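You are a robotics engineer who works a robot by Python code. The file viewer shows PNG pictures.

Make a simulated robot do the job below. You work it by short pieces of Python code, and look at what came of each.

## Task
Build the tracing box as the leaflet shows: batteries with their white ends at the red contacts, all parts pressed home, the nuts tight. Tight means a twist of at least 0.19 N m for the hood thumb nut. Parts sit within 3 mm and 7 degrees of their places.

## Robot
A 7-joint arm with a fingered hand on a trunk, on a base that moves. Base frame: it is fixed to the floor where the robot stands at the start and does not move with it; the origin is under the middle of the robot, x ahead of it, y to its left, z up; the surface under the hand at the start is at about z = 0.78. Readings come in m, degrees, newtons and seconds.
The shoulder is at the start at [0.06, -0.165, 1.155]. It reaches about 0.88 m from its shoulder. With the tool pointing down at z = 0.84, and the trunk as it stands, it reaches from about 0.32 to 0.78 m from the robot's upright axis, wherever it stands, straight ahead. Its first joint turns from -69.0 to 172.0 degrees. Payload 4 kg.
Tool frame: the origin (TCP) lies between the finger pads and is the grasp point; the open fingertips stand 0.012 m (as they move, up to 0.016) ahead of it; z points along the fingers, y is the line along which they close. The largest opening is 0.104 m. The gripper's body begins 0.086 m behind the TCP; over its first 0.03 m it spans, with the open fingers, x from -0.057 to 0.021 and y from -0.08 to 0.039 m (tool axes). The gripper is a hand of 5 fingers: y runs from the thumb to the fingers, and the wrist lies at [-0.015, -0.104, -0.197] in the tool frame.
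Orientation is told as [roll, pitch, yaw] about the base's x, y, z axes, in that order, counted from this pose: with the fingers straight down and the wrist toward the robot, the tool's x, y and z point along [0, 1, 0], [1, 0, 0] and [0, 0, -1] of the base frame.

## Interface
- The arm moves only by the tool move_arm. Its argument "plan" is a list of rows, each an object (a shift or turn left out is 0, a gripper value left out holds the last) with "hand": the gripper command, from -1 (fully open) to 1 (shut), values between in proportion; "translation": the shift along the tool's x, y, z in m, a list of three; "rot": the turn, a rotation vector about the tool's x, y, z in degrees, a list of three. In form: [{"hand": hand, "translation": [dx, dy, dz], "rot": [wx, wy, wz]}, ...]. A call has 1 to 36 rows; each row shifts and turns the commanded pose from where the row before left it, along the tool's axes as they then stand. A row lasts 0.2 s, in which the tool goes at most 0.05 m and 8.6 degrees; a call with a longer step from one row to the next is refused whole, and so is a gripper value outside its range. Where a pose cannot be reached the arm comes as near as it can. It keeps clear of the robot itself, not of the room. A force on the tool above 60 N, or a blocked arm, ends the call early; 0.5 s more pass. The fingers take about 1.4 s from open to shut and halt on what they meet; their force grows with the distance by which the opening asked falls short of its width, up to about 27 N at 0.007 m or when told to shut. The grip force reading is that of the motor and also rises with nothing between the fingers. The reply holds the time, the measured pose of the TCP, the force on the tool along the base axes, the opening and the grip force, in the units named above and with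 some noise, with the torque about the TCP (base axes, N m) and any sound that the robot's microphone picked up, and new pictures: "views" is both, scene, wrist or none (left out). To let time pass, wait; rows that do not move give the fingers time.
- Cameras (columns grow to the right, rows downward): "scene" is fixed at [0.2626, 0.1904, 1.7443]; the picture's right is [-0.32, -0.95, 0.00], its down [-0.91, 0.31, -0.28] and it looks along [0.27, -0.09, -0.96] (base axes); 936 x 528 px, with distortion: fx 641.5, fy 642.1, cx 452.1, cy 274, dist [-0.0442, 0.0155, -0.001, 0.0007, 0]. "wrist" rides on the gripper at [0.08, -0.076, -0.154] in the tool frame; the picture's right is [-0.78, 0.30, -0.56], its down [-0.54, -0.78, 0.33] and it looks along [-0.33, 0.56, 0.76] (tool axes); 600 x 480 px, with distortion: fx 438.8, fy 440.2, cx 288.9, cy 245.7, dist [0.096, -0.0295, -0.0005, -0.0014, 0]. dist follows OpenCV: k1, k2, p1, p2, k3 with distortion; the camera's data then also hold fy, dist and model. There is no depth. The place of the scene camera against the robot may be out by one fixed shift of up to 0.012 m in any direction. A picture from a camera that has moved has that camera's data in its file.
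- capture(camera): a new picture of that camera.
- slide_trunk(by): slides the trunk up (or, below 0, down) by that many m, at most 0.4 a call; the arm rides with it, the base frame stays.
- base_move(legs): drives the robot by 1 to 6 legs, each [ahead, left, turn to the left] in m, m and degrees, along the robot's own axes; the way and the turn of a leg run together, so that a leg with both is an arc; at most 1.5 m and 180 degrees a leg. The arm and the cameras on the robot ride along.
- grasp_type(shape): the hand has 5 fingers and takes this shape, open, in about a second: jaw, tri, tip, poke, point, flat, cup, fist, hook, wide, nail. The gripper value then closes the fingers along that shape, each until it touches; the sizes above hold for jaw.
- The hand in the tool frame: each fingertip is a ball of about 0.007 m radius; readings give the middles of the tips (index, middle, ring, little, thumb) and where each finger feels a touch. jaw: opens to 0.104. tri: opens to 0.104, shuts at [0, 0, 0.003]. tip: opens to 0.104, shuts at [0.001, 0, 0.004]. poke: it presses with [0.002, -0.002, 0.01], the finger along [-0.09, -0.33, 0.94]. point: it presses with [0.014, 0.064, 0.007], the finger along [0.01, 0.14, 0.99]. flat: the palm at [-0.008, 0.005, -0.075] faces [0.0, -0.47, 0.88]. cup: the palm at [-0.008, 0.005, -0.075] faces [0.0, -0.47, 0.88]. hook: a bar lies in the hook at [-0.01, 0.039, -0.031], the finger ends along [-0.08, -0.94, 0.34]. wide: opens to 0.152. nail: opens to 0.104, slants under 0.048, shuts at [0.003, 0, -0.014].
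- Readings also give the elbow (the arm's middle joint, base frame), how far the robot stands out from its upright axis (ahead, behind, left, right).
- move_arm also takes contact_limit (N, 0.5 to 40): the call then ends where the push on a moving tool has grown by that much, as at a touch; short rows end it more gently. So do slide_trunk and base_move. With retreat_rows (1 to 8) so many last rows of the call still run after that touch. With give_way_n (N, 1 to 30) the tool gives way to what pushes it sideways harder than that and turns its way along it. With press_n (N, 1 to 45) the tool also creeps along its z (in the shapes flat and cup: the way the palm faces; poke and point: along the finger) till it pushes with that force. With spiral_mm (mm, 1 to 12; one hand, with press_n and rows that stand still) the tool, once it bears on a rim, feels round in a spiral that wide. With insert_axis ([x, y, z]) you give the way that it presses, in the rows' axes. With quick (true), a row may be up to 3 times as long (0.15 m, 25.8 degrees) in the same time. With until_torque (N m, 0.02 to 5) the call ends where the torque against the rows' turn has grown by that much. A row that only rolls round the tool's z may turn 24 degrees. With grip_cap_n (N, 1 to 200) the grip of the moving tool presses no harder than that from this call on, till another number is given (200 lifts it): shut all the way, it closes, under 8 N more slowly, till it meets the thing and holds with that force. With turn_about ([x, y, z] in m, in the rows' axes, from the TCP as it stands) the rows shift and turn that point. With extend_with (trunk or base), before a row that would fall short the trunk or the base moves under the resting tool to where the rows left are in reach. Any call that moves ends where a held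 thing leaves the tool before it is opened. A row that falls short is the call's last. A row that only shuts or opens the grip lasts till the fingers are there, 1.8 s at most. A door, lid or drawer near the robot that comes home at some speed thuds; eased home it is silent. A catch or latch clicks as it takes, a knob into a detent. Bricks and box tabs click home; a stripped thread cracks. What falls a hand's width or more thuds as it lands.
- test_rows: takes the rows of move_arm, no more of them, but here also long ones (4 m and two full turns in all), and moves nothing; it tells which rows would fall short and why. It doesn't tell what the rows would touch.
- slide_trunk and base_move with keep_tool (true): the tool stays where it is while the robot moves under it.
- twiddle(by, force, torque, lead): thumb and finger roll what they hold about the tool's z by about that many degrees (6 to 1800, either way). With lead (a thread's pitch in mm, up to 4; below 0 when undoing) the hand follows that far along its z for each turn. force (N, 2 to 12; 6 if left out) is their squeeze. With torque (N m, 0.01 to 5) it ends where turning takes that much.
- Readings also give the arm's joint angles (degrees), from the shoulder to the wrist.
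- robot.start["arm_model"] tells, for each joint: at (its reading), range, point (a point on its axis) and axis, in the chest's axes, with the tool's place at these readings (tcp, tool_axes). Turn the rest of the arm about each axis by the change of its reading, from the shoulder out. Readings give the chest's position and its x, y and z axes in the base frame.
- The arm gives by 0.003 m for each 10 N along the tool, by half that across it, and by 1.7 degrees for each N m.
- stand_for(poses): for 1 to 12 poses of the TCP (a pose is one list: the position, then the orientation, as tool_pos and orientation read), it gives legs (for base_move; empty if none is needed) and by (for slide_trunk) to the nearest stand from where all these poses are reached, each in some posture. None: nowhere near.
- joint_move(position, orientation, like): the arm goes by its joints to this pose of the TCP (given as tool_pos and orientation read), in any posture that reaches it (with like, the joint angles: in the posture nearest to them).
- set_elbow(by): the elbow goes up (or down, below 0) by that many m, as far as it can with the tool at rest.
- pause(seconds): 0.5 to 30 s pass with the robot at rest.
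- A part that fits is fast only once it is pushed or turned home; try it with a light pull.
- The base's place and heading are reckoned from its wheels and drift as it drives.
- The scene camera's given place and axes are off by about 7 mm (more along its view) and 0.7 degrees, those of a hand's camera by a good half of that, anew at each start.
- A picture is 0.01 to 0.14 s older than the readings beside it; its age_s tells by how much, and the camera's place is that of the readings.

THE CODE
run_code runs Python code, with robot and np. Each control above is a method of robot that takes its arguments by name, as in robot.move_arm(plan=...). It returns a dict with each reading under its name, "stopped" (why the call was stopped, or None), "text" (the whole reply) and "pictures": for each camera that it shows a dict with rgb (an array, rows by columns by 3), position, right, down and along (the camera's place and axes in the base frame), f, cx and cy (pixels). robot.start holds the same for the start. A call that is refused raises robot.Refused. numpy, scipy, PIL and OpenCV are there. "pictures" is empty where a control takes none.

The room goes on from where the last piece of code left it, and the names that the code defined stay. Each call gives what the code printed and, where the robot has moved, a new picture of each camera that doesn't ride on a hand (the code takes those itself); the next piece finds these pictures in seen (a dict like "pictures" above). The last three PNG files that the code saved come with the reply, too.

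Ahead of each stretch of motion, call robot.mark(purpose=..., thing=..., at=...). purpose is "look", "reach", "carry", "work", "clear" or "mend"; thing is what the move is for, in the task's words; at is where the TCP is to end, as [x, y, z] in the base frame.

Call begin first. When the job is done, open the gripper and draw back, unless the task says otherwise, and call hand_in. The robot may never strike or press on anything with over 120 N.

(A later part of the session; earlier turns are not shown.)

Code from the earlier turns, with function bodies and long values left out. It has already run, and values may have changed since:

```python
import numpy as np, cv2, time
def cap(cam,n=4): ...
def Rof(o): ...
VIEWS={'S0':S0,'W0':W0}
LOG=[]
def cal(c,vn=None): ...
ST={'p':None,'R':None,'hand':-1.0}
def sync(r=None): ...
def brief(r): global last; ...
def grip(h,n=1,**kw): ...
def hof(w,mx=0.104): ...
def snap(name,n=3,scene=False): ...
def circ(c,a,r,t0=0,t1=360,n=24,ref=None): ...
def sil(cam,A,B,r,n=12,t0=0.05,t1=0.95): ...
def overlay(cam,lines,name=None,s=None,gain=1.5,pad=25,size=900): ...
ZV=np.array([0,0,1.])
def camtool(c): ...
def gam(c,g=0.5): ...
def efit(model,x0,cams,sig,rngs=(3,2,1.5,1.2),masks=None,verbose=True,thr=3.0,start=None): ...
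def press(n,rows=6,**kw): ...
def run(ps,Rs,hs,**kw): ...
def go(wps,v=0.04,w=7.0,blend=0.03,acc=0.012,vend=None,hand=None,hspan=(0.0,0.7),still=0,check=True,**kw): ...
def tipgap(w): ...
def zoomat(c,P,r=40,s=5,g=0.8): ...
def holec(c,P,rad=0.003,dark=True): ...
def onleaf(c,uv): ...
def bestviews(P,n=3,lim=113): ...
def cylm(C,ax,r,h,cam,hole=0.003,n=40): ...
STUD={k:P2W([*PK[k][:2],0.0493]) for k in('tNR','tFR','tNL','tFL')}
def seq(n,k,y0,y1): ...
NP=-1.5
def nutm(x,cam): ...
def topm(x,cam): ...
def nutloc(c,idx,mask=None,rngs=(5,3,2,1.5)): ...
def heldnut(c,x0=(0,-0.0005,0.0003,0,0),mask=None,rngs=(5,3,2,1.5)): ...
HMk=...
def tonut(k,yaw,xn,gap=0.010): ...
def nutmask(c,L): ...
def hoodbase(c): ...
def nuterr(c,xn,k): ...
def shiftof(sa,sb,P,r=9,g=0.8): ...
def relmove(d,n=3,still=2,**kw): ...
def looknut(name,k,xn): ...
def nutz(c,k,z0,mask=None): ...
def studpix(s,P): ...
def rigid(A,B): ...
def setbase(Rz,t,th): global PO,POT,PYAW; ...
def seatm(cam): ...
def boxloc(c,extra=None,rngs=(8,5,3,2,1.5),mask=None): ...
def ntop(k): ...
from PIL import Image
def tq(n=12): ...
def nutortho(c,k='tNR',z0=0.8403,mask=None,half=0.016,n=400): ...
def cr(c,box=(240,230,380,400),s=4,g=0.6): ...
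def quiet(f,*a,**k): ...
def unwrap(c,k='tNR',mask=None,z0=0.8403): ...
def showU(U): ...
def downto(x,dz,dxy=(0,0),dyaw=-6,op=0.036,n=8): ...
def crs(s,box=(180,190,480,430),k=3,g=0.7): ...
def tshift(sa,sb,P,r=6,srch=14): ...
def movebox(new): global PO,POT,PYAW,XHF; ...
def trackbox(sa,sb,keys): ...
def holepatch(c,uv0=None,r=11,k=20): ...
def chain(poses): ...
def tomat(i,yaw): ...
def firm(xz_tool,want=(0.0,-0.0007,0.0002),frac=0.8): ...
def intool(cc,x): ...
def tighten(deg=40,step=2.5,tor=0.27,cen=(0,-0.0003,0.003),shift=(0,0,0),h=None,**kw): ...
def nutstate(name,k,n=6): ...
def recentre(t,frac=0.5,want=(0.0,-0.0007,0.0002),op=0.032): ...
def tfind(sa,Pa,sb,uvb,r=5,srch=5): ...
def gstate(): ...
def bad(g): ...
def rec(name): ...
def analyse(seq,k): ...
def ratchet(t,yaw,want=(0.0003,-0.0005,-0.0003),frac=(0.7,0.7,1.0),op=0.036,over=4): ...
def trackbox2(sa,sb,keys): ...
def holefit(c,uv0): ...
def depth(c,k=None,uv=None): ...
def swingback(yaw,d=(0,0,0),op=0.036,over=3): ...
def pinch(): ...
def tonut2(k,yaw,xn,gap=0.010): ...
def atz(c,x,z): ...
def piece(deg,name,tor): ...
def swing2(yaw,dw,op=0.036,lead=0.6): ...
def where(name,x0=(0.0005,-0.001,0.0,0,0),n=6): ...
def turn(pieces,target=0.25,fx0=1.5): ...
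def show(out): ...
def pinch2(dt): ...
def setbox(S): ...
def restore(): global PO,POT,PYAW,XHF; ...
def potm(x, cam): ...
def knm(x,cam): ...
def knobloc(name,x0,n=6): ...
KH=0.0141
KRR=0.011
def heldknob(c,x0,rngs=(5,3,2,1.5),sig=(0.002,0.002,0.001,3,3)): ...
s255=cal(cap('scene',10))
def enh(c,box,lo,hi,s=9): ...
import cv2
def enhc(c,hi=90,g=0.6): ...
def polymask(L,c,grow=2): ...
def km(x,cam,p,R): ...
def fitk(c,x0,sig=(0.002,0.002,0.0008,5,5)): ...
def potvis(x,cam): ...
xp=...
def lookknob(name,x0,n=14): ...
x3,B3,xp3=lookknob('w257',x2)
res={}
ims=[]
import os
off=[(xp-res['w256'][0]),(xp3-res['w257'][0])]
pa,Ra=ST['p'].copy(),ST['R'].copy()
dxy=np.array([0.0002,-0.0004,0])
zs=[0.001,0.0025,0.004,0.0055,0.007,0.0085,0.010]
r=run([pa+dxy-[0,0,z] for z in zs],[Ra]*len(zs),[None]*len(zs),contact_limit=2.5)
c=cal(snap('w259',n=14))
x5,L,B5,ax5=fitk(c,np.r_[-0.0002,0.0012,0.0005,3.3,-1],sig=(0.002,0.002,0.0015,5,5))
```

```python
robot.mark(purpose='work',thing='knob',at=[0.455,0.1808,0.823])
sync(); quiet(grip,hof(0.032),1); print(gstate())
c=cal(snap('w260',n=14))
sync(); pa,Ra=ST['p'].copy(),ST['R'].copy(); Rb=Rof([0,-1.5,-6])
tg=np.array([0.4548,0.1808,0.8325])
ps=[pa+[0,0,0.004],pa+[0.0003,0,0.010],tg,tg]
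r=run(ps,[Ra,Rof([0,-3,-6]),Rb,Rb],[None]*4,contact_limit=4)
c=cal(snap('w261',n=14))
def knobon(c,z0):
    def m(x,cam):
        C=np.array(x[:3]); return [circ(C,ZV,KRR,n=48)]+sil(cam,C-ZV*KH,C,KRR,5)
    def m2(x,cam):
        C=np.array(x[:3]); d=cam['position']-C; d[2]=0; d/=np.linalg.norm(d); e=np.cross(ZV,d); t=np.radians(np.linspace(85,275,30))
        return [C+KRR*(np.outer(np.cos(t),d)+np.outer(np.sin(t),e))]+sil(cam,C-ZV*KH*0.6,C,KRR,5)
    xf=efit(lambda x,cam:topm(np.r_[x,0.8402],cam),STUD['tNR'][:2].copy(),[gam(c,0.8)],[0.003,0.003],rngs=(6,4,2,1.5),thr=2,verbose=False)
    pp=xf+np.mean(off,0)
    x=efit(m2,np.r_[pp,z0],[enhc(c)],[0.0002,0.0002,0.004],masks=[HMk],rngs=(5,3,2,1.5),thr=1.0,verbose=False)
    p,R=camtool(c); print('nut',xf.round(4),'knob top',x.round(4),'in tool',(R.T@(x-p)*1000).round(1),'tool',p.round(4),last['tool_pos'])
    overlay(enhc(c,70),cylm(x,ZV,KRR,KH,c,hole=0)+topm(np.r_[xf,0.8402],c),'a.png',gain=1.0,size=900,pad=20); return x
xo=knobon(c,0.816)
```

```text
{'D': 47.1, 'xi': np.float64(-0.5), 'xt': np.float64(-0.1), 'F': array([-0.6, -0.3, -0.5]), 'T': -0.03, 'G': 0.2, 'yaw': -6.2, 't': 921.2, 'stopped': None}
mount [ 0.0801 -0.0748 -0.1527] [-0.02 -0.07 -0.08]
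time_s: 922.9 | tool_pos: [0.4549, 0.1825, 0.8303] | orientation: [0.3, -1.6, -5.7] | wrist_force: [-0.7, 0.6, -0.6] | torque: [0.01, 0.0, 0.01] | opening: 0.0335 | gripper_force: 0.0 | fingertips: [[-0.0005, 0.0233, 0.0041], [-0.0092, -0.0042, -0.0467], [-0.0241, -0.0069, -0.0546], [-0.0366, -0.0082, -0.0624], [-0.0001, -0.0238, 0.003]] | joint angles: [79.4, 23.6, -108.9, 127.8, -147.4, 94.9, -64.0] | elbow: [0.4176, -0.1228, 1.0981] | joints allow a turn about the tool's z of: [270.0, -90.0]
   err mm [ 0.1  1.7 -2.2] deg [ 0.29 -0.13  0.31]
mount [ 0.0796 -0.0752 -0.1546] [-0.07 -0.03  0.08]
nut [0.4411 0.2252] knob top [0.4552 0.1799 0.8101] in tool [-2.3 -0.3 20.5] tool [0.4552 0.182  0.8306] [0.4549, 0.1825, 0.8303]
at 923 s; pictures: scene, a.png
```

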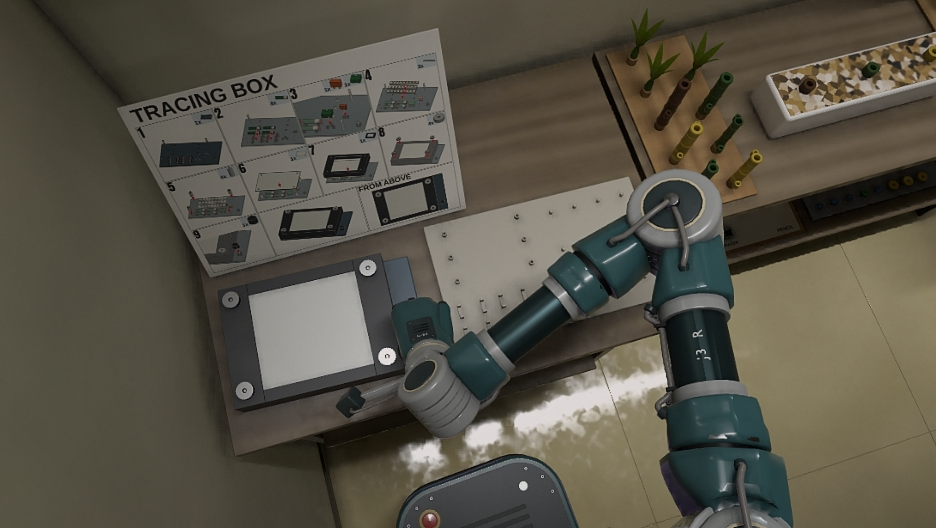

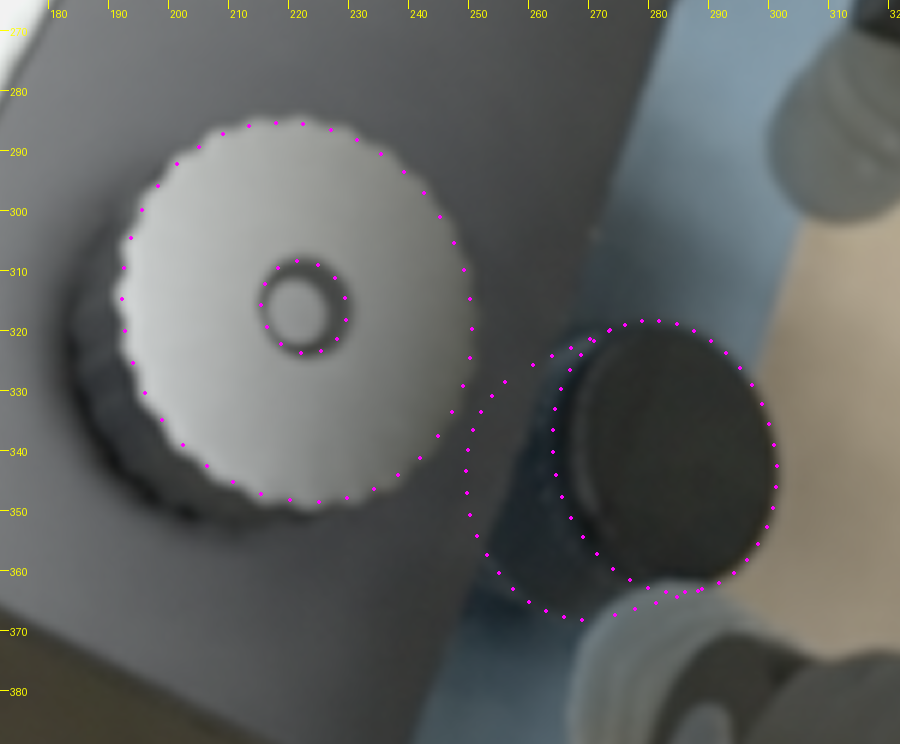

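```python
print([l for r_ in LOG[-4:] for l in r_['text'].split('\n') if 'heard' in l])
print('w260:'); _=knobon(cal(VIEWS['w260']),0.812)
sync(); pa,Ra=ST['p'].copy(),ST['R'].copy(); d=np.array([0.0002,-0.0009,0])
quiet(run,[pa+d-[0,0,0.001],pa+d-[0,0,0.002],pa+d-[0,0,0.002]],[Ra]*3,[hof(0.012),1,1],grip_cap_n=200); print(gstate(),last['tool_pos'],last['fingertips'][0],last['fingertips'][4])
sync(); pa,Ra=ST['p'].copy(),ST['R'].copy()
zs=[0.002,0.004,0.006,0.0075,0.009,0.0105,0.012]
r=run([pa-[0,0,z] for z in zs],[Ra]*len(zs),[None]*len(zs),contact_limit=4); print(gstate())
c=cal(snap('w262',n=8)); Image.fromarray(enh(c,(220,270,360,400),0,130,6)).save('w.png')
```

```text
[]
w260:
nut [0.4417 0.225 ] knob top [0.4561 0.1798 0.8099] in tool [-0.6  1.2  6.1] tool [0.4545 0.1805 0.8159] [0.4549, 0.1825, 0.8303]
{'D': 28.0, 'xi': np.float64(0.3), 'xt': np.float64(-0.4), 'F': array([0.2, 0.5, 0.6]), 'T': -0.03, 'G': 0.0, 'yaw': -5.8, 't': 924.0, 'stopped': None} [0.4556, 0.1811, 0.8274] [0.0003, 0.0156, 0.0037] [-0.0004, -0.0124, 0.0034]
time_s: 925.4 | tool_pos: [0.4549, 0.1799, 0.8239] | orientation: [0.2, -1.5, -5.8] | wrist_force: [-0.1, 0.0, 0.3] | torque: [0.02, -0.01, 0.01] | opening: 0.0 | gripper_force: 27.0 | fingertips: [[0.0017, 0.0035, 0.0043], [-0.0086, -0.004, -0.0521], [-0.0249, -0.0077, -0.0595], [-0.0355, -0.0069, -0.0658], [-0.0041, -0.0013, 0.0012]] | joint angles: [78.9, 23.7, -109.5, 127.6, -148.2, 94.6, -63.8] | elbow: [0.4204, -0.1222, 1.0943] | joints allow a turn about the tool's z of: [270.0, -90.0] | heard: snap | stopped in row 4: the force on the tool changed by as much as was asked; the commanded pose now lies on the row's line, as far along as the tool got
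   err mm [-0.7 -1.2  8.5] deg [-0.09  0.11 -0.  ]
{'D': 7.5, 'xi': np.float64(1.7), 'xt': np.float64(-4.1000000000000005), 'F': array([-0. , -0.1, -0.3]), 'T': 0.01, 'G': 27.0, 'yaw': -5.8, 't': 925.4, 'stopped': "stopped in row 4: the force on the tool changed by as much as was asked; the commanded pose now lies on the row's line, as far along as the tool got"}
mount [ 0.0805 -0.0745 -0.1546] [ 0.15 -0.05 -0.04]
at 925 s; pictures: scene, a.png, w.png
```

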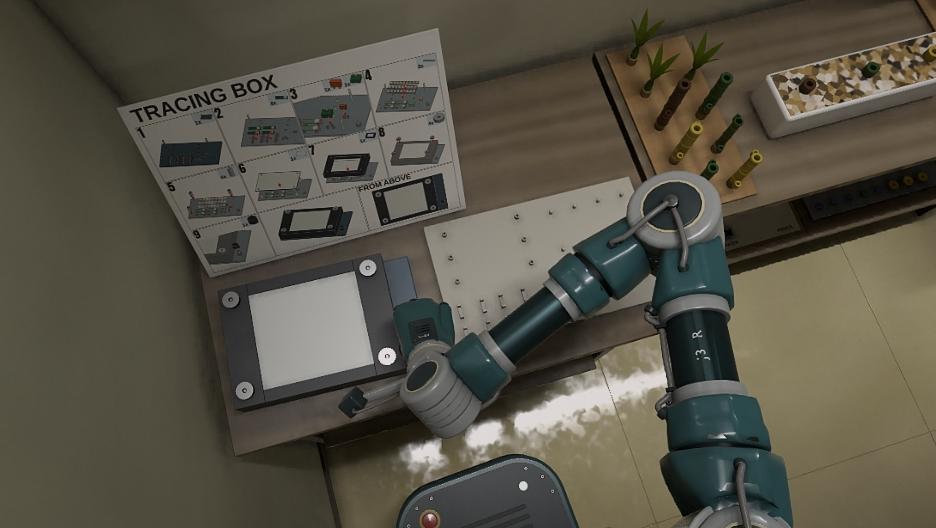

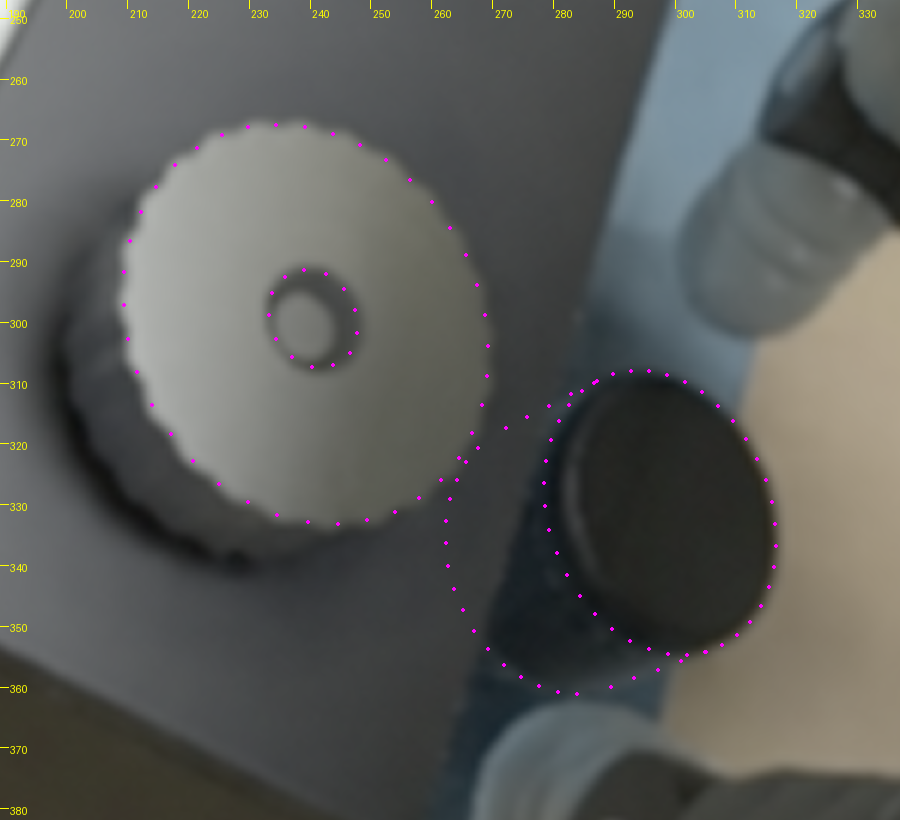

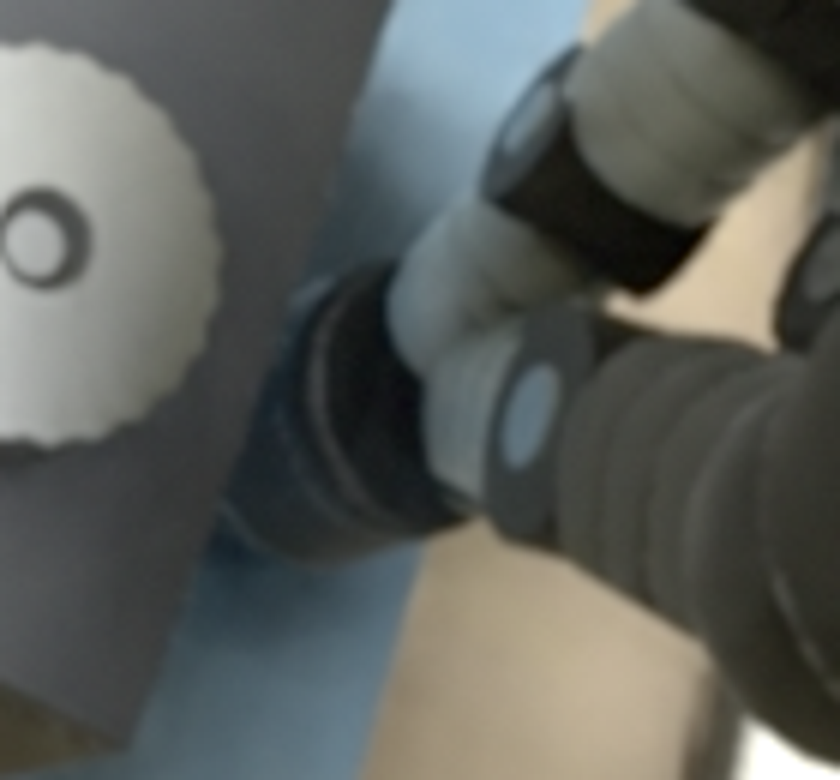

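```python
print(LOG[-1]['text'][-700:])
c=cal(VIEWS['w262'])
xf=efit(lambda x,cam:topm(np.r_[x,0.8402],cam),STUD['tNR'][:2].copy(),[gam(c,0.8)],[0.003,0.003],rngs=(6,4,2,1.5),thr=2,verbose=False)
pp=xf+np.mean(off,0); print(xf,pp,camtool(c)[0])
overlay(enhc(c,70),cylm(np.r_[pp,0.8101],ZV,KRR,KH,c,hole=0)+topm(np.r_[xf,0.8402],c),'a.png',gain=1.0,size=900,pad=20)
r=press(20,rows=8)
print(gstate(),[l for l in r['text'].split('\n') if 'heard' in l])
c=cal(snap('w263',n=8)); Image.fromarray(enh(c,(220,270,360,400),0,130,6)).save('w.png')
```

```text
0.0035, 0.0043], [-0.0086, -0.004, -0.0521], [-0.0249, -0.0077, -0.0595], [-0.0355, -0.0069, -0.0658], [-0.0041, -0.0013, 0.0012]]
joint angles: [78.9, 23.7, -109.5, 127.6, -148.2, 94.6, -63.8]
elbow: [0.4204, -0.1222, 1.0943]
joints allow a turn about the tool's z of: [270.0, -90.0]
trunk travel left (down, up): [-0.657, 0.253]
robot x, y, heading: [0.0502, 0.1596, -0.2]
stands out: [0.446, 0.24, 0.24, 0.355]
chest position: [0.0515, 0.1594, 1.1627]
chest axes: [[1.0, -0.0012, -0.0025], [0.0012, 1.0, 0.0016], [0.0025, -0.0016, 1.0]]
heard: snap
stopped in row 4: the force on the tool changed by as much as was asked; the commanded pose now lies on the row's line, as far along as the tool got
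[0.44294218 0.22540821] [0.45709663 0.18008708] [0.45666162 0.18049355 0.82433537]
time_s: 927.2 | tool_pos: [0.4536, 0.1825, 0.8182] | orientation: [0.4, -2.1, -5.7] | wrist_force: [-7.2, -0.7, 21.0] | mean force: [-3.85, -0.89, 13.41] | torque: [-0.11, -0.14, -0.05] | opening: 0.0 | gripper_force: 27.2 | fingertips: [[0.0052, -0.0117, -0.0038], [-0.0093, -0.0012, -0.0592], [-0.0251, -0.0043, -0.0665], [-0.0366, -0.0054, -0.0712], [-0.0079, 0.0099, -0.0036]] | touch: [-, -, -, -, [-0.0028, 0.0068, 0.0001]] | joint angles: [78.1, 23.4, -110.5, 126.7, -150.0, 94.1, -63.3] | elbow: [0.4172, -0.1231, 1.0917] | joints allow a turn about the tool's z of: [310.0, -90.0]
   err mm [-1.3  2.6 -5.7] deg [ 0.14 -0.62  0.11]
{'D': 25.3, 'xi': np.float64(5.2), 'xt': np.float64(-7.9), 'F': array([ -1.3,  -6.3, -21.3]), 'T': -0.05, 'G': 27.2, 'yaw': -5.7, 't': 927.2, 'stopped': None} []
mount [ 0.0786 -0.0767 -0.1532] [ 0.05  0.04 -0.05]
at 927 s; pictures: scene, a.png, w.png
```

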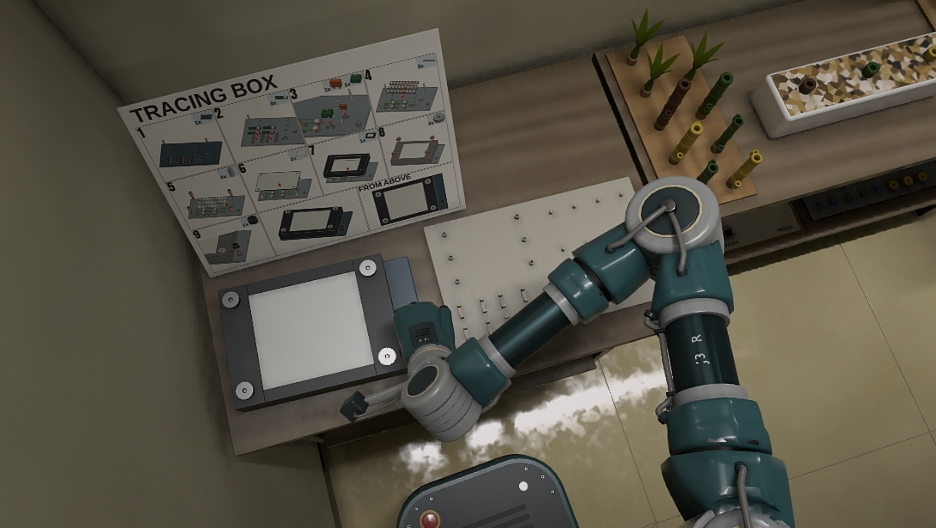

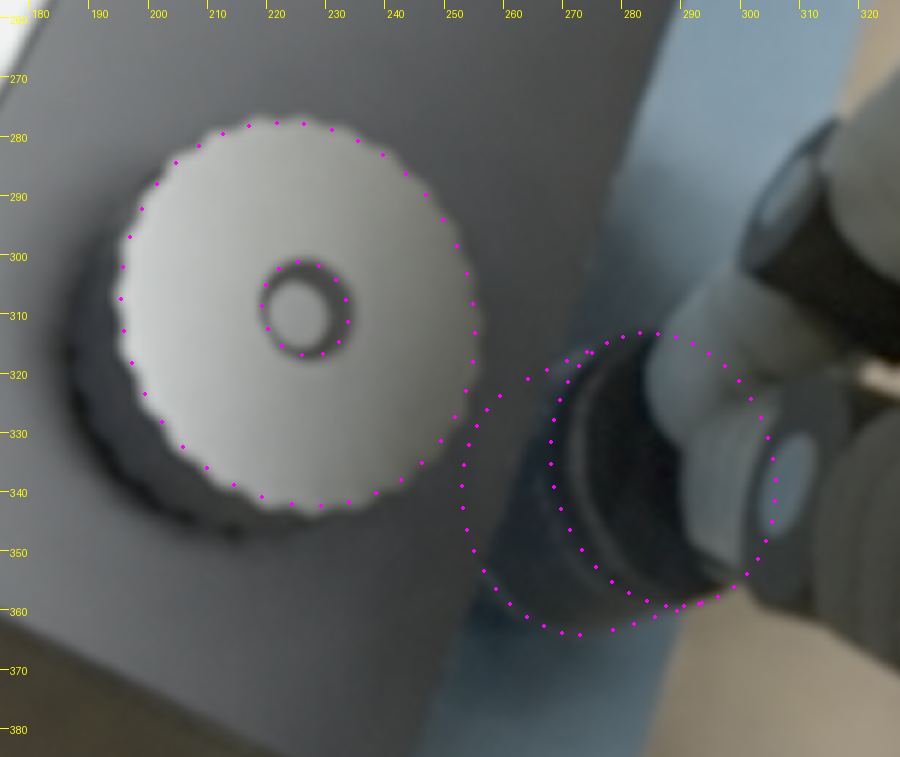

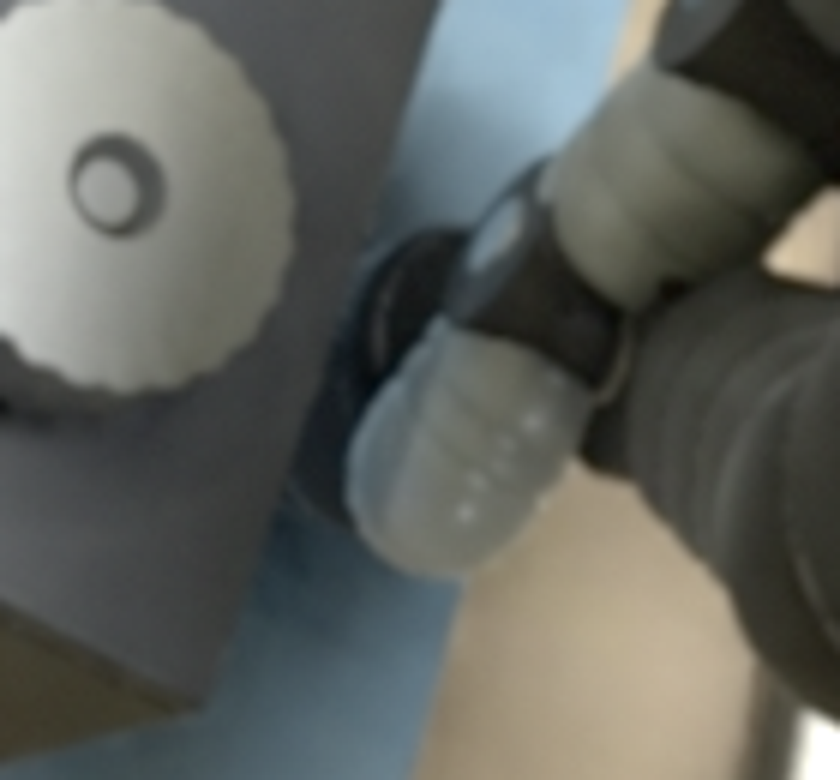

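```python
robot.mark(purpose='clear',thing='knob',at=[0.455,0.178,0.845])
sync(); pa,Ra=ST['p'].copy(),ST['R'].copy(); Rb=Rof([0,-1.5,-6])
ps=[pa+[0,0,0.005],pa+[0,-0.001,0.012],pa+[0,-0.002,0.019],pa+[0,-0.002,0.022],pa+[0,-0.002,0.022],pa+[0,-0.002,0.022]]
r=run(ps,[Ra,Rb,Rb,Rb,Rb,Rb],[None,None,hof(0.04),hof(0.04),hof(0.04),hof(0.04)]); print(gstate(),[l for l in r['text'].split('\n') if 'heard' in l])
c=cal(snap('w264',n=16)); xo2=knobon(c,0.810)
s264=cal(cap('scene',8)); print(trackbox2(s255,s264,['tFR','tFL','tNL']))
```

```text
time_s: 928.9 | tool_pos: [0.4549, 0.1773, 0.8306] | orientation: [-0.2, -1.2, -6.2] | wrist_force: [-0.5, -0.1, 0.7] | mean force: [-0.3, 0.12, 0.35] | torque: [-0.01, 0.02, 0.02] | opening: 0.0383 | gripper_force: 0.1 | fingertips: [[0.0001, 0.0272, 0.0039], [-0.0095, -0.0036, -0.0468], [-0.0251, -0.0067, -0.0557], [-0.0361, -0.0091, -0.0617], [0.0001, -0.0286, 0.003]] | joint angles: [79.7, 24.0, -108.7, 128.0, -146.5, 95.2, -64.0] | elbow: [0.4199, -0.126, 1.0984] | joints allow a turn about the tool's z of: [270.0, -80.0]
   err mm [ 1.3 -3.2 -9.6] deg [-0.17  0.32 -0.2 ]
{'D': 55.8, 'xi': np.float64(0.1), 'xt': np.float64(0.1), 'F': array([-0.2, -0.5, -0.7]), 'T': 0.02, 'G': 0.1, 'yaw': -6.2, 't': 928.9, 'stopped': None} []
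mount [ 0.0804 -0.0751 -0.1558] [-0.03 -0.01  0.13]
nut [0.4416 0.2247] knob top [0.4558 0.1793 0.8103] in tool [ 1.8 -0.4 21.7] tool [0.4555 0.1776 0.8321] [0.4549, 0.1773, 0.8306]
tFR [-0. -0.  0.] 1.0
tFL [-0. -0.  0.] 1.0
tNL [ 0. -0.  0.] 1.0
{'tFR': array([0.5765    , 0.21165   , 0.83837245]), 'tFL': array([0.59765371, 0.4169468 , 0.83837245]), 'tNL': array([0.46247582, 0.43076923, 0.83837245])}
at 929 s; pictures: scene, a.png
```

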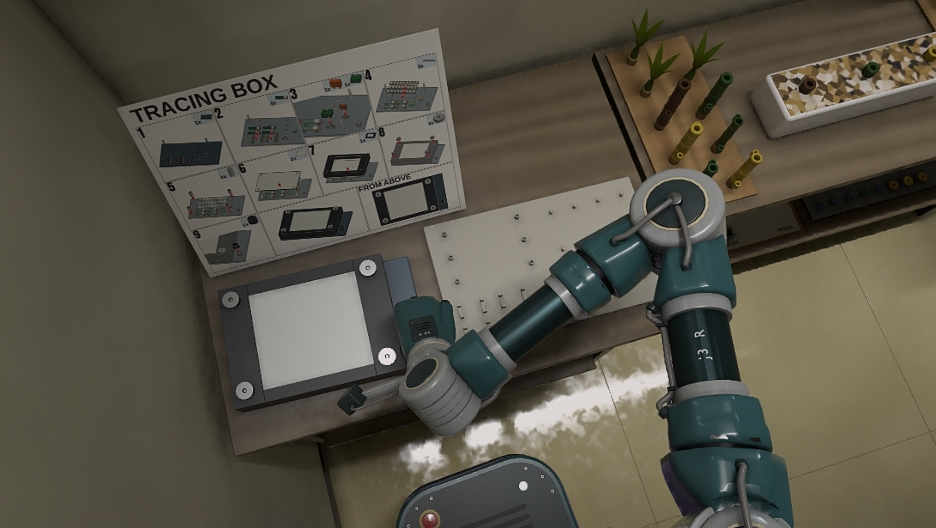

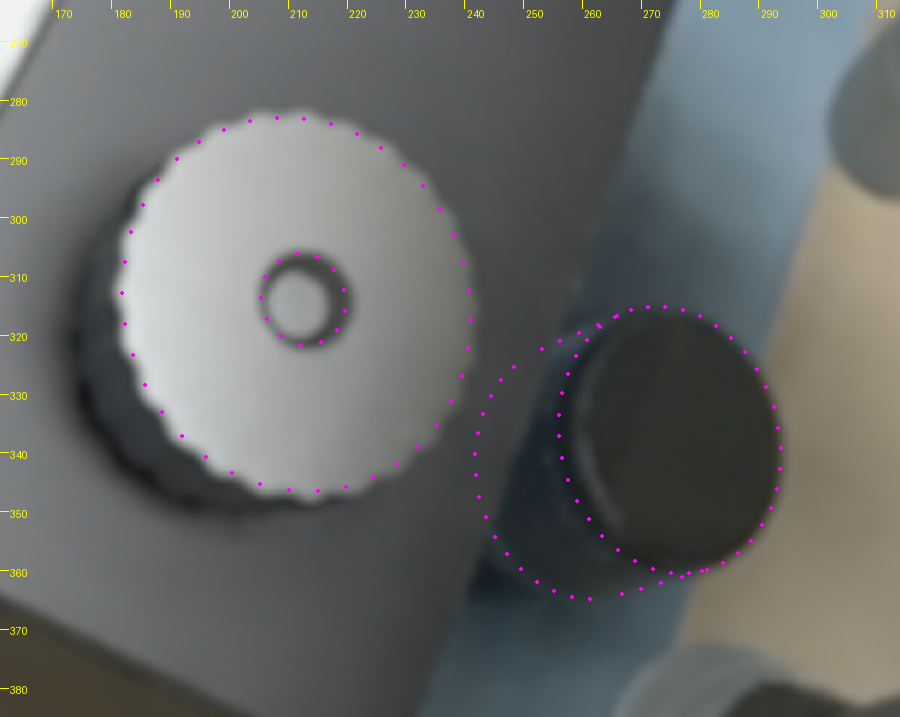

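```python
sync(); NRp=STUD['tNR']+[0,0,0.0035]
for y0 in (14,24,0):
    print(y0,chain([(ST['p']+[0,0,0.028],ST['R']),(NRp+[0,0,0.018],Rof([0,NP,y0])),(NRp,Rof([0,NP,y0])),(NRp,Rof([0,NP,y0-16])),(NRp,Rof([0,NP,y0-32]))])[:200])
Us=[unwrap(cal(VIEWS[n]),'tNR',mask=HMk) for n in ('w256','w261','w264')]; showU(Us)
```

```text
14 every row is in reach
24 every row is in reach
0 every row is in reach
Traceback (most recent call last):
  File "code259", line 5, in quiet
    return f(*a,**k)
  File "code241", line 4, in nutz
    c=boxloc(c,nutmask(c,cylm(np.r_[STUD[k][:2],z0],ZV,0.0135,0.01,c)))
               ~~~~~~~^^^^^^^^^^^^^^^^^^^^^^^^^^^^^^^^^^^^^^^^^^^^^^^^
  File "code236", line 16, in nutmask
    return cv2.dilate(polymask([tuple(q) for q in cv2.convexHull(proj(c,np.concatenate(L)).astype(np.float32))[:,0]],(480,600)).astype(np.uint8),np.ones((9,9),np.uint8))>0
                      ~~~~~~~~^^^^^^^^^^^^^^^^^^^^^^^^^^^^^^^^^^^^^^^^^^^^^^^^^^^^^^^^^^^^^^^^^^^^^^^^^^^^^^^^^^^^^^^^^^^^^^^^^
  File "code394", line 5, in polymask
    uv=proj(c,np.vstack(L)); h=cv2.convexHull(uv.astype(np.float32)).astype(np.int32)
TypeError: tuple indices must be integers or slices, not str
at 929 s; pictures: scene
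```

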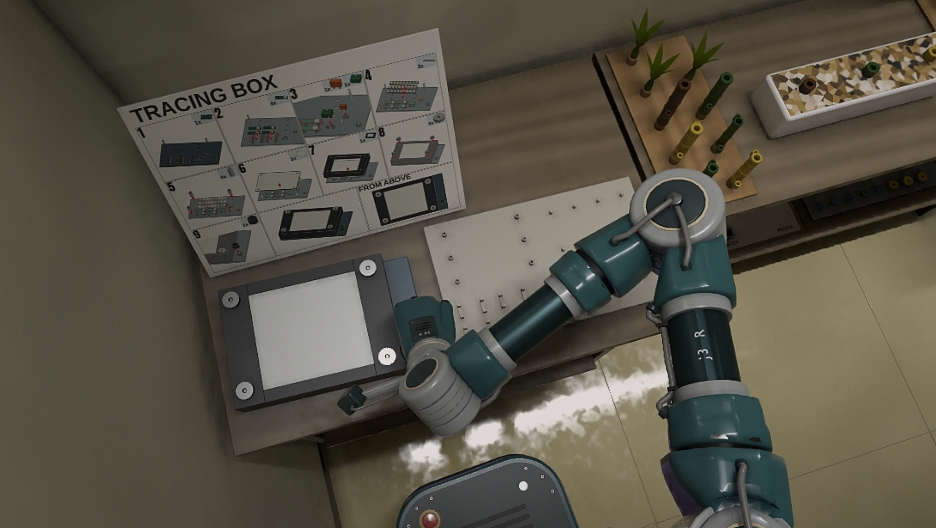

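```python
_pm=polymask
def polymask(a,b,grow=2):
    if isinstance(b,tuple):
        m=np.zeros(b,np.uint8); cv2.fillPoly(m,[np.round(np.array(a)).astype(np.int32)],1); return m>0
    return _pm(a,b,grow)
Us=[unwrap(cal(VIEWS[n]),'tNR',mask=HMk) for n in ('w256','w261','w264')]; showU(Us)
```

```text
phase 4.873346075822703 amp 0.02994450066585484 [0.44098289 0.22604953 0.84151388]
phase 4.682357152613426 amp 0.028565122977252295 [0.44104007 0.22598901 0.84136571]
phase 4.9045508370588236 amp 0.0288558091693463 [0.44101364 0.22602883 0.84141941]
at 929 s; pictures: a.png, o.png
```

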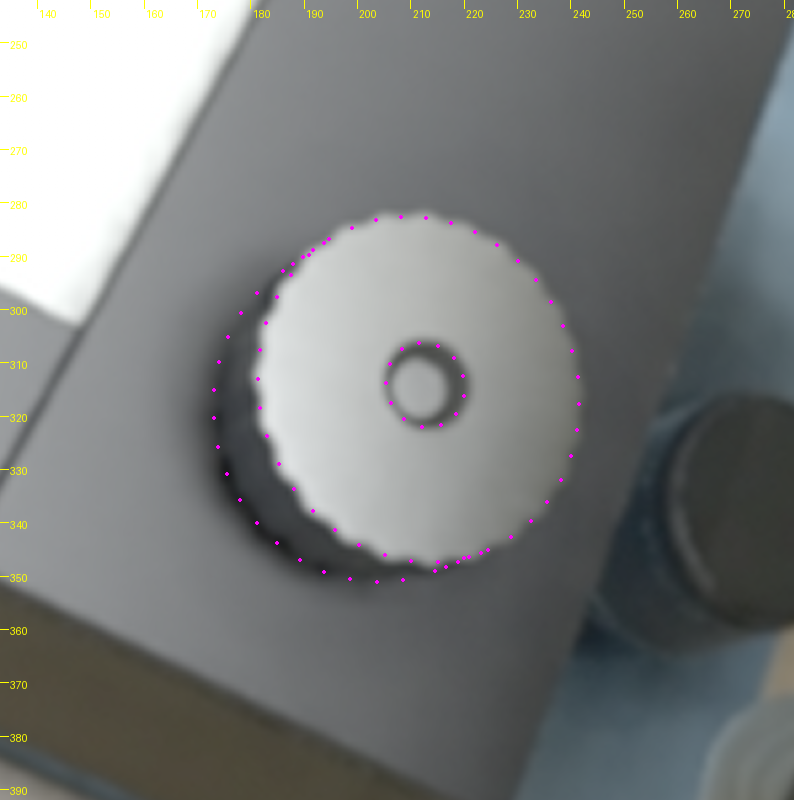

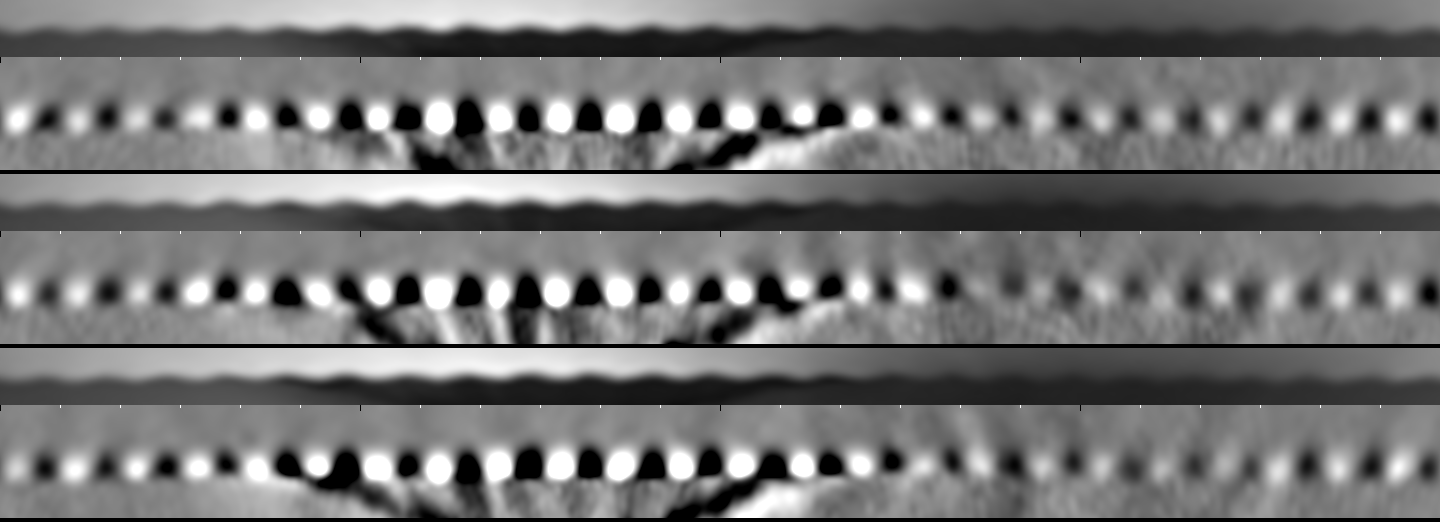

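```python
robot.mark(purpose='reach',thing='thumb nut',at=[float(v) for v in STUD['tNR']+[0,0,0.0035]])
sync(); pa,Ra=ST['p'].copy(),ST['R'].copy(); Rb=Rof([0,NP,10]); hov=STUD['tNR']+[0,0,0.0135]
wps=[(pa+[0,0,0.030],Ra),(hov+[0,0,0.011],Rb),(hov,Rb)]
r=go(wps,v=0.02,blend=0.012,hand=hof(0.036),still=2,contact_limit=None) if False else go(wps,v=0.02,blend=0.012,still=2)
c=cal(snap('w265',n=6)); cc,x=nutz(c,'tNR',0.8402,mask=HMk); t=where('w265b',x0=(0,0,0.011,0,0))
```

```text
time_s: 930.7 | tool_pos: [0.4416, 0.2277, 0.8515] | orientation: [-0.2, -1.1, 9.9] | wrist_force: [0.3, 0.3, 0.2] | mean force: [0.36, 0.41, -0.78] | torque: [0.02, 0.01, 0.01] | opening: 0.0392 | gripper_force: 0.1 | fingertips: [[0.0001, 0.0272, 0.0039], [-0.0095, -0.0036, -0.0468], [-0.0253, -0.0072, -0.0546], [-0.0361, -0.0091, -0.0617], [0.0001, -0.0286, 0.003]] | joint angles: [84.0, 19.9, -106.7, 129.2, -143.7, 88.9, -74.3] | elbow: [0.436, -0.1039, 1.1101] | joints allow a turn about the tool's z of: [280.0, -70.0]
   err mm [ 0.7  2.2 -0.4] deg [-0.27  0.36 -0.1 ]
mount [ 0.0797 -0.075  -0.1544] [-0.13 -0.02  0.02]
epnp n 170 med 0.15 mm [ 0.6  0.3 -0.9] deg [0.   0.06 0.22] {}
tool [0.4426 0.2275 0.8507] [0.4416, 0.2277, 0.8515]
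nut top over hood mm 13.08 xy [0.3 0.6] in tool [-1.1 -1.8  9.3]
free [-1.3 -1.4 10. ] z read 11.3 cam 11.4 -> nut in tool [-2.1 -0.8 11.3]
at 931 s; pictures: scene, a.png
```

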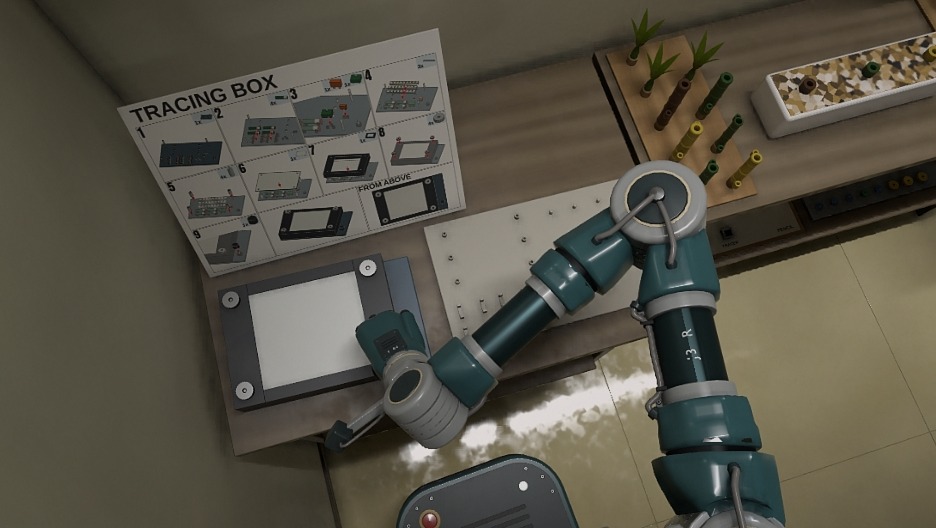

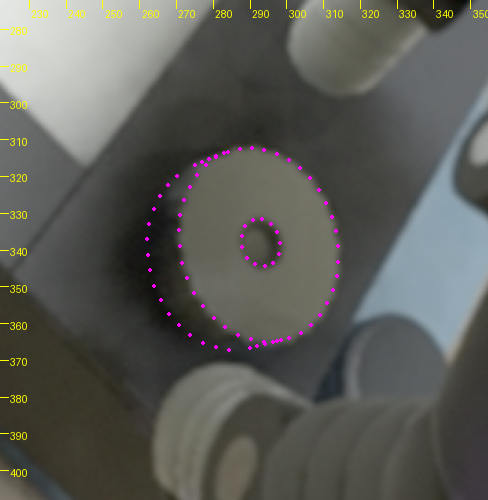

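```python
sync(); R=ST['R'].copy()
r=relmove(R@np.array([-0.0005,-0.0007,0.0094]),n=3,still=2,contact_limit=4)
t=where('w266'); c=cal(VIEWS['w266']); cc,x=nutz(c,'tNR',0.8402,mask=HMk)
print('stud depth px',depth(c,'tNR'),'FL',depth(cal(VIEWS['w226']),'tFL'),'NL',depth(cal(VIEWS['w250']),'tNL'))
```

```text
time_s: 931.9 | tool_pos: [0.44, 0.2266, 0.8444] | orientation: [-0.1, -1.1, 9.7] | wrist_force: [-1.4, 0.4, 0.0] | mean force: [-0.26, 0.45, 0.12] | torque: [0.01, -0.03, -0.01] | opening: 0.0392 | gripper_force: 0.0 | fingertips: [[0.0001, 0.0272, 0.0039], [-0.0095, -0.0036, -0.0468], [-0.0253, -0.0072, -0.0546], [-0.0361, -0.0091, -0.0617], [0.0001, -0.0286, 0.003]] | joint angles: [83.2, 19.9, -107.6, 128.9, -145.0, 88.6, -73.9] | elbow: [0.4316, -0.1038, 1.1079] | joints allow a turn about the tool's z of: [280.0, -80.0]
   err mm [-1.2 -0.5  2.3] deg [ 0.1   0.02 -0.2 ]
free [-0.1 -1.1  0.9] z read 4.2 cam 3.7 -> nut in tool [-1.9  0.5  4. ]
epnp n 167 med 0.22 mm [ 1.7  0.9 -1. ] deg [-0.04  0.04  0.23] {}
tool [0.4418 0.2268 0.8429] [0.44, 0.2266, 0.8444]
nut top over hood mm 12.90 xy [0.3 0.4] in tool [-0.7 -0.8  1.7]
stud depth px [-2.04  0.47  2.09  5.65  6.89  0.69] FL [-6.99 -4.96  8.57  3.95  6.6   0.68] NL [-1.61  0.47  1.67  5.58  6.98  0.66]
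at 932 s; pictures: scene, a.png
```

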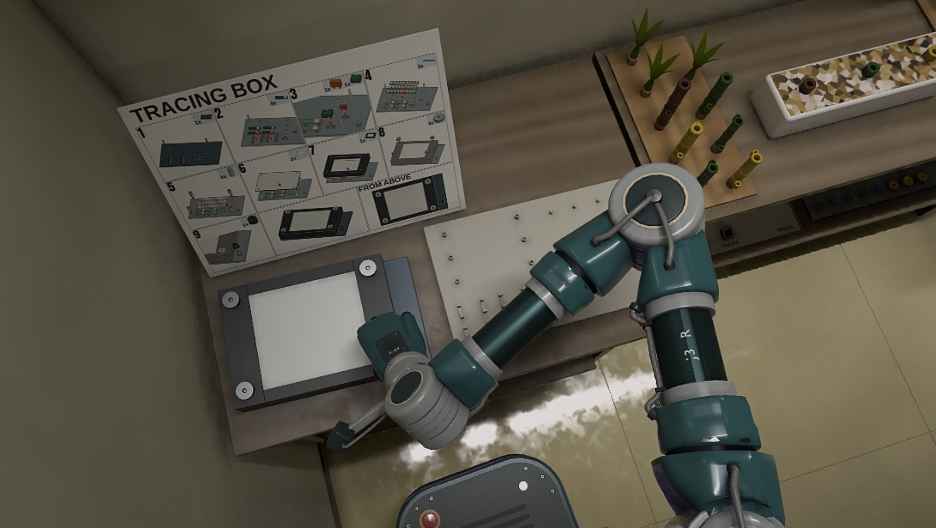

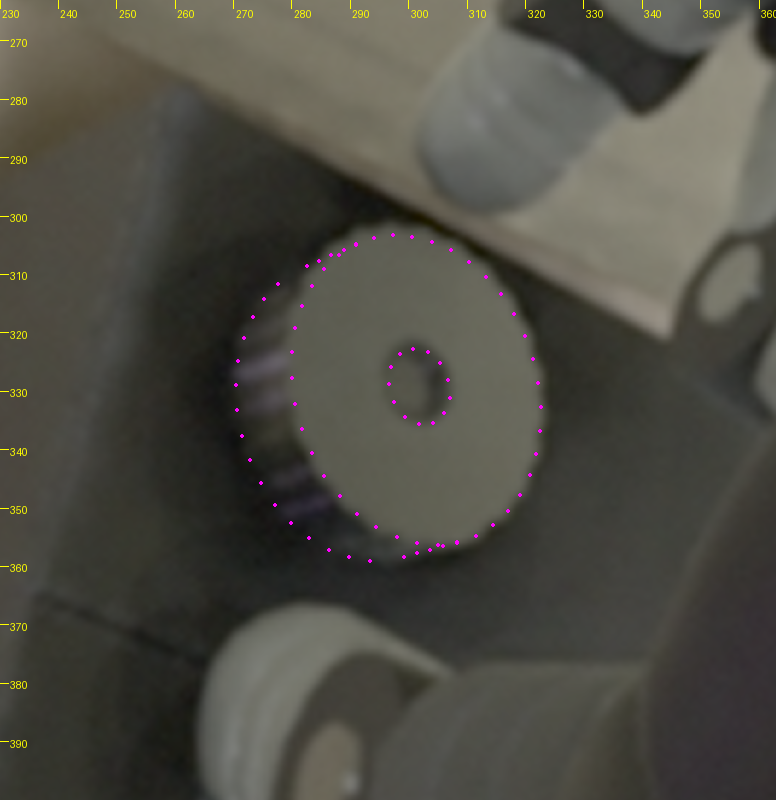

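```python
sync(); R=ST['R'].copy()
r=relmove(R@np.array([-0.0008,0.0,0.0016]),n=1,still=2,contact_limit=4)
t=where('w267'); c=cal(VIEWS['w267']); cc,x=nutz(c,'tNR',0.8402,mask=HMk)
```

```text
time_s: 932.7 | tool_pos: [0.4412, 0.2267, 0.8435] | orientation: [-0.1, -1.2, 9.8] | wrist_force: [-0.6, 1.7, -0.7] | mean force: [0.66, -0.37, -0.49] | torque: [0.03, -0.02, 0.01] | opening: 0.0392 | gripper_force: 0.0 | fingertips: [[0.0001, 0.0272, 0.0039], [-0.0095, -0.0036, -0.0468], [-0.0253, -0.0072, -0.0546], [-0.0361, -0.0091, -0.0617], [0.0001, -0.0286, 0.003]] | joint angles: [83.1, 20.0, -107.8, 128.9, -145.2, 88.5, -73.9] | elbow: [0.4316, -0.1017, 1.1057] | joints allow a turn about the tool's z of: [280.0, -80.0]
   err mm [1.  0.9 0.7] deg [ 0.02 -0.1   0.1 ]
free [ 0.2 -0.8 -0. ] z read 3.3 cam 1.3 -> nut in tool [-1.2  0.4  2.3]
epnp n 160 med 0.19 mm [1.  1.1 0.1] deg [-0.04  0.14  0.19] {}
tool [0.4417 0.2264 0.8417] [0.4412, 0.2267, 0.8435]
nut top over hood mm 12.82 xy [0.3 0.5] in tool [-0.3 -0.6  0.6]
at 933 s; pictures: scene, a.png
```

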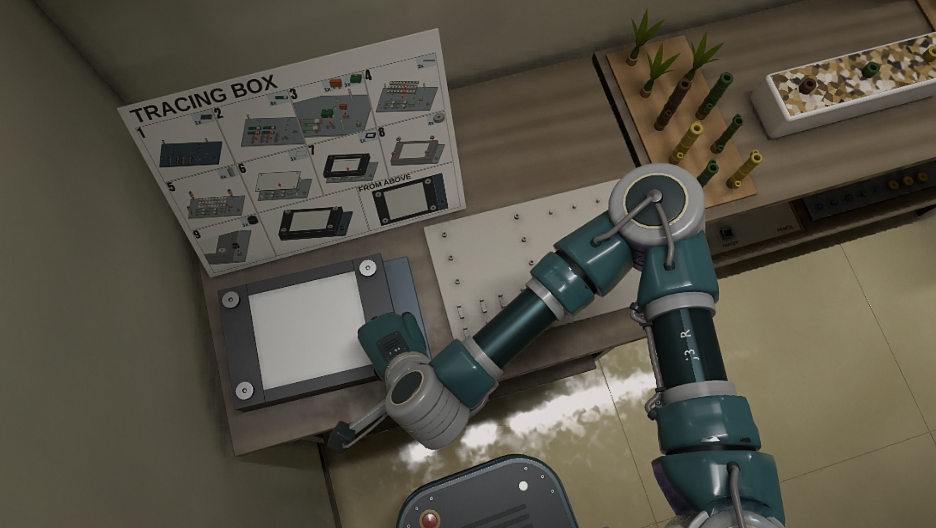

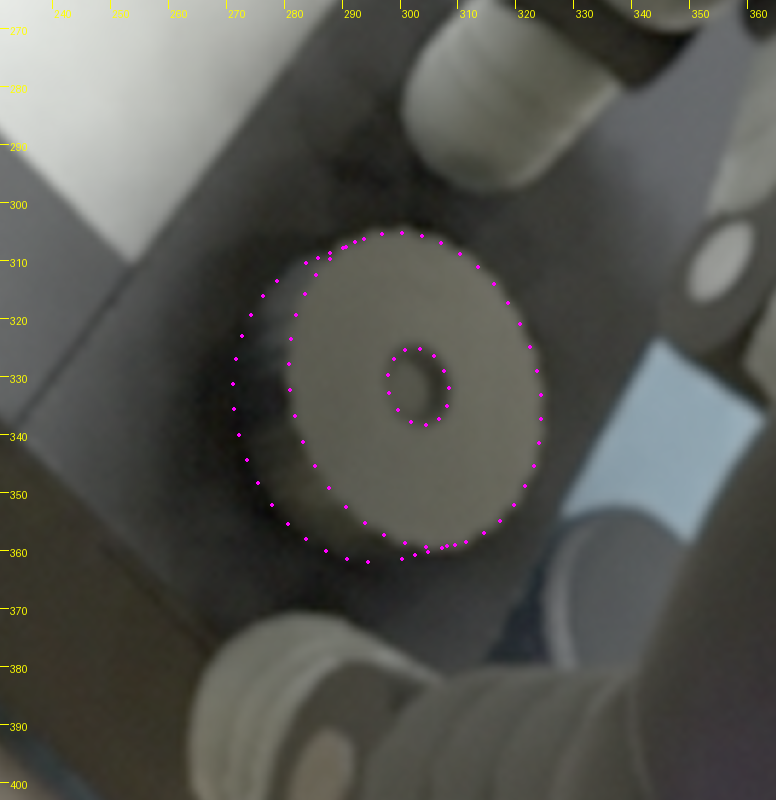

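```python
robot.mark(purpose='work',thing='thumb nut',at=[float(v) for v in STUD['tNR']+[0,0,0.003]])
g=pinch(); print(g)
if g is not None and not bad(g):
    out=turn([14,7,3.5,3.5],target=0.235); 
    quiet(grip,hof(0.036),1) if gstate()['D']>20 else print('collapsed'); show(out); print(gstate())
    t=where('w268')
    showU([unwrap(cal(VIEWS[n]),'tNR',mask=HMk) for n in ('w267','w268')])
print(trackbox2(s264,cal(cap('scene',8)),['tFR','tFL','tNL']))
```

```text
{'D': 32.8, 'xi': np.float64(0.9), 'xt': np.float64(-0.8), 'F': array([-1.6, -0.7, -0.3]), 'T': -0.04, 'G': 26.4, 'yaw': 9.7, 't': 935.8, 'stopped': None}
[0.4412, 0.2279, 0.8414] yaw -3.8 T 0.09 F [ 3.  -2.5 -0.6] D 33.2 xi 1.0 xt -5.0 937.1 None
[0.4413, 0.2274, 0.8412] yaw -10.6 T 0.17 F [ 4.2 -0.6 -1.2] D 33.5 xi 0.5 xt -2.7 937.9 None
[0.4411, 0.2265, 0.8399] yaw -14.2 T 0.17 F [ 3.9  1.5 -2.7] D 33.8 xi -0.3 xt -1.5 938.5 None
[0.4409, 0.2252, 0.8405] yaw -17.9 T 0.23 F [ 1.5  0.4 -3.3] D 32.2 xi 1.6 xt -1.6 939.2 None
{'D': 51.3, 'xi': np.float64(0.7), 'xt': np.float64(-0.4), 'F': array([-0.3,  0.5, -0.7]), 'T': 0.01, 'G': 0.0, 'yaw': -17.9, 't': 941.2, 'stopped': None}
free [ 1.1 -1.  -0.9] z read 1.8 cam 0.9 -> nut in tool [-0.2  0.1  1.4]
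phase 5.156567388160093 amp 0.024902429617520188 [0.44113161 0.22597713 0.84109851]
phase 14.98348830094676 amp 0.02498582997906535 [0.44142296 0.22587897 0.84055434]
tFR [-0. -0.  0.] 1.0
tFL [-0. -0.  0.] 1.0
tNL [ 0. -0.  0.] 1.0
{'tFR': array([0.5765    , 0.21165   , 0.83837245]), 'tFL': array([0.59765371, 0.4169468 , 0.83837245]), 'tNL': array([0.46247582, 0.43076923, 0.83837245])}
at 941 s; pictures: scene, a.png, o.png
```

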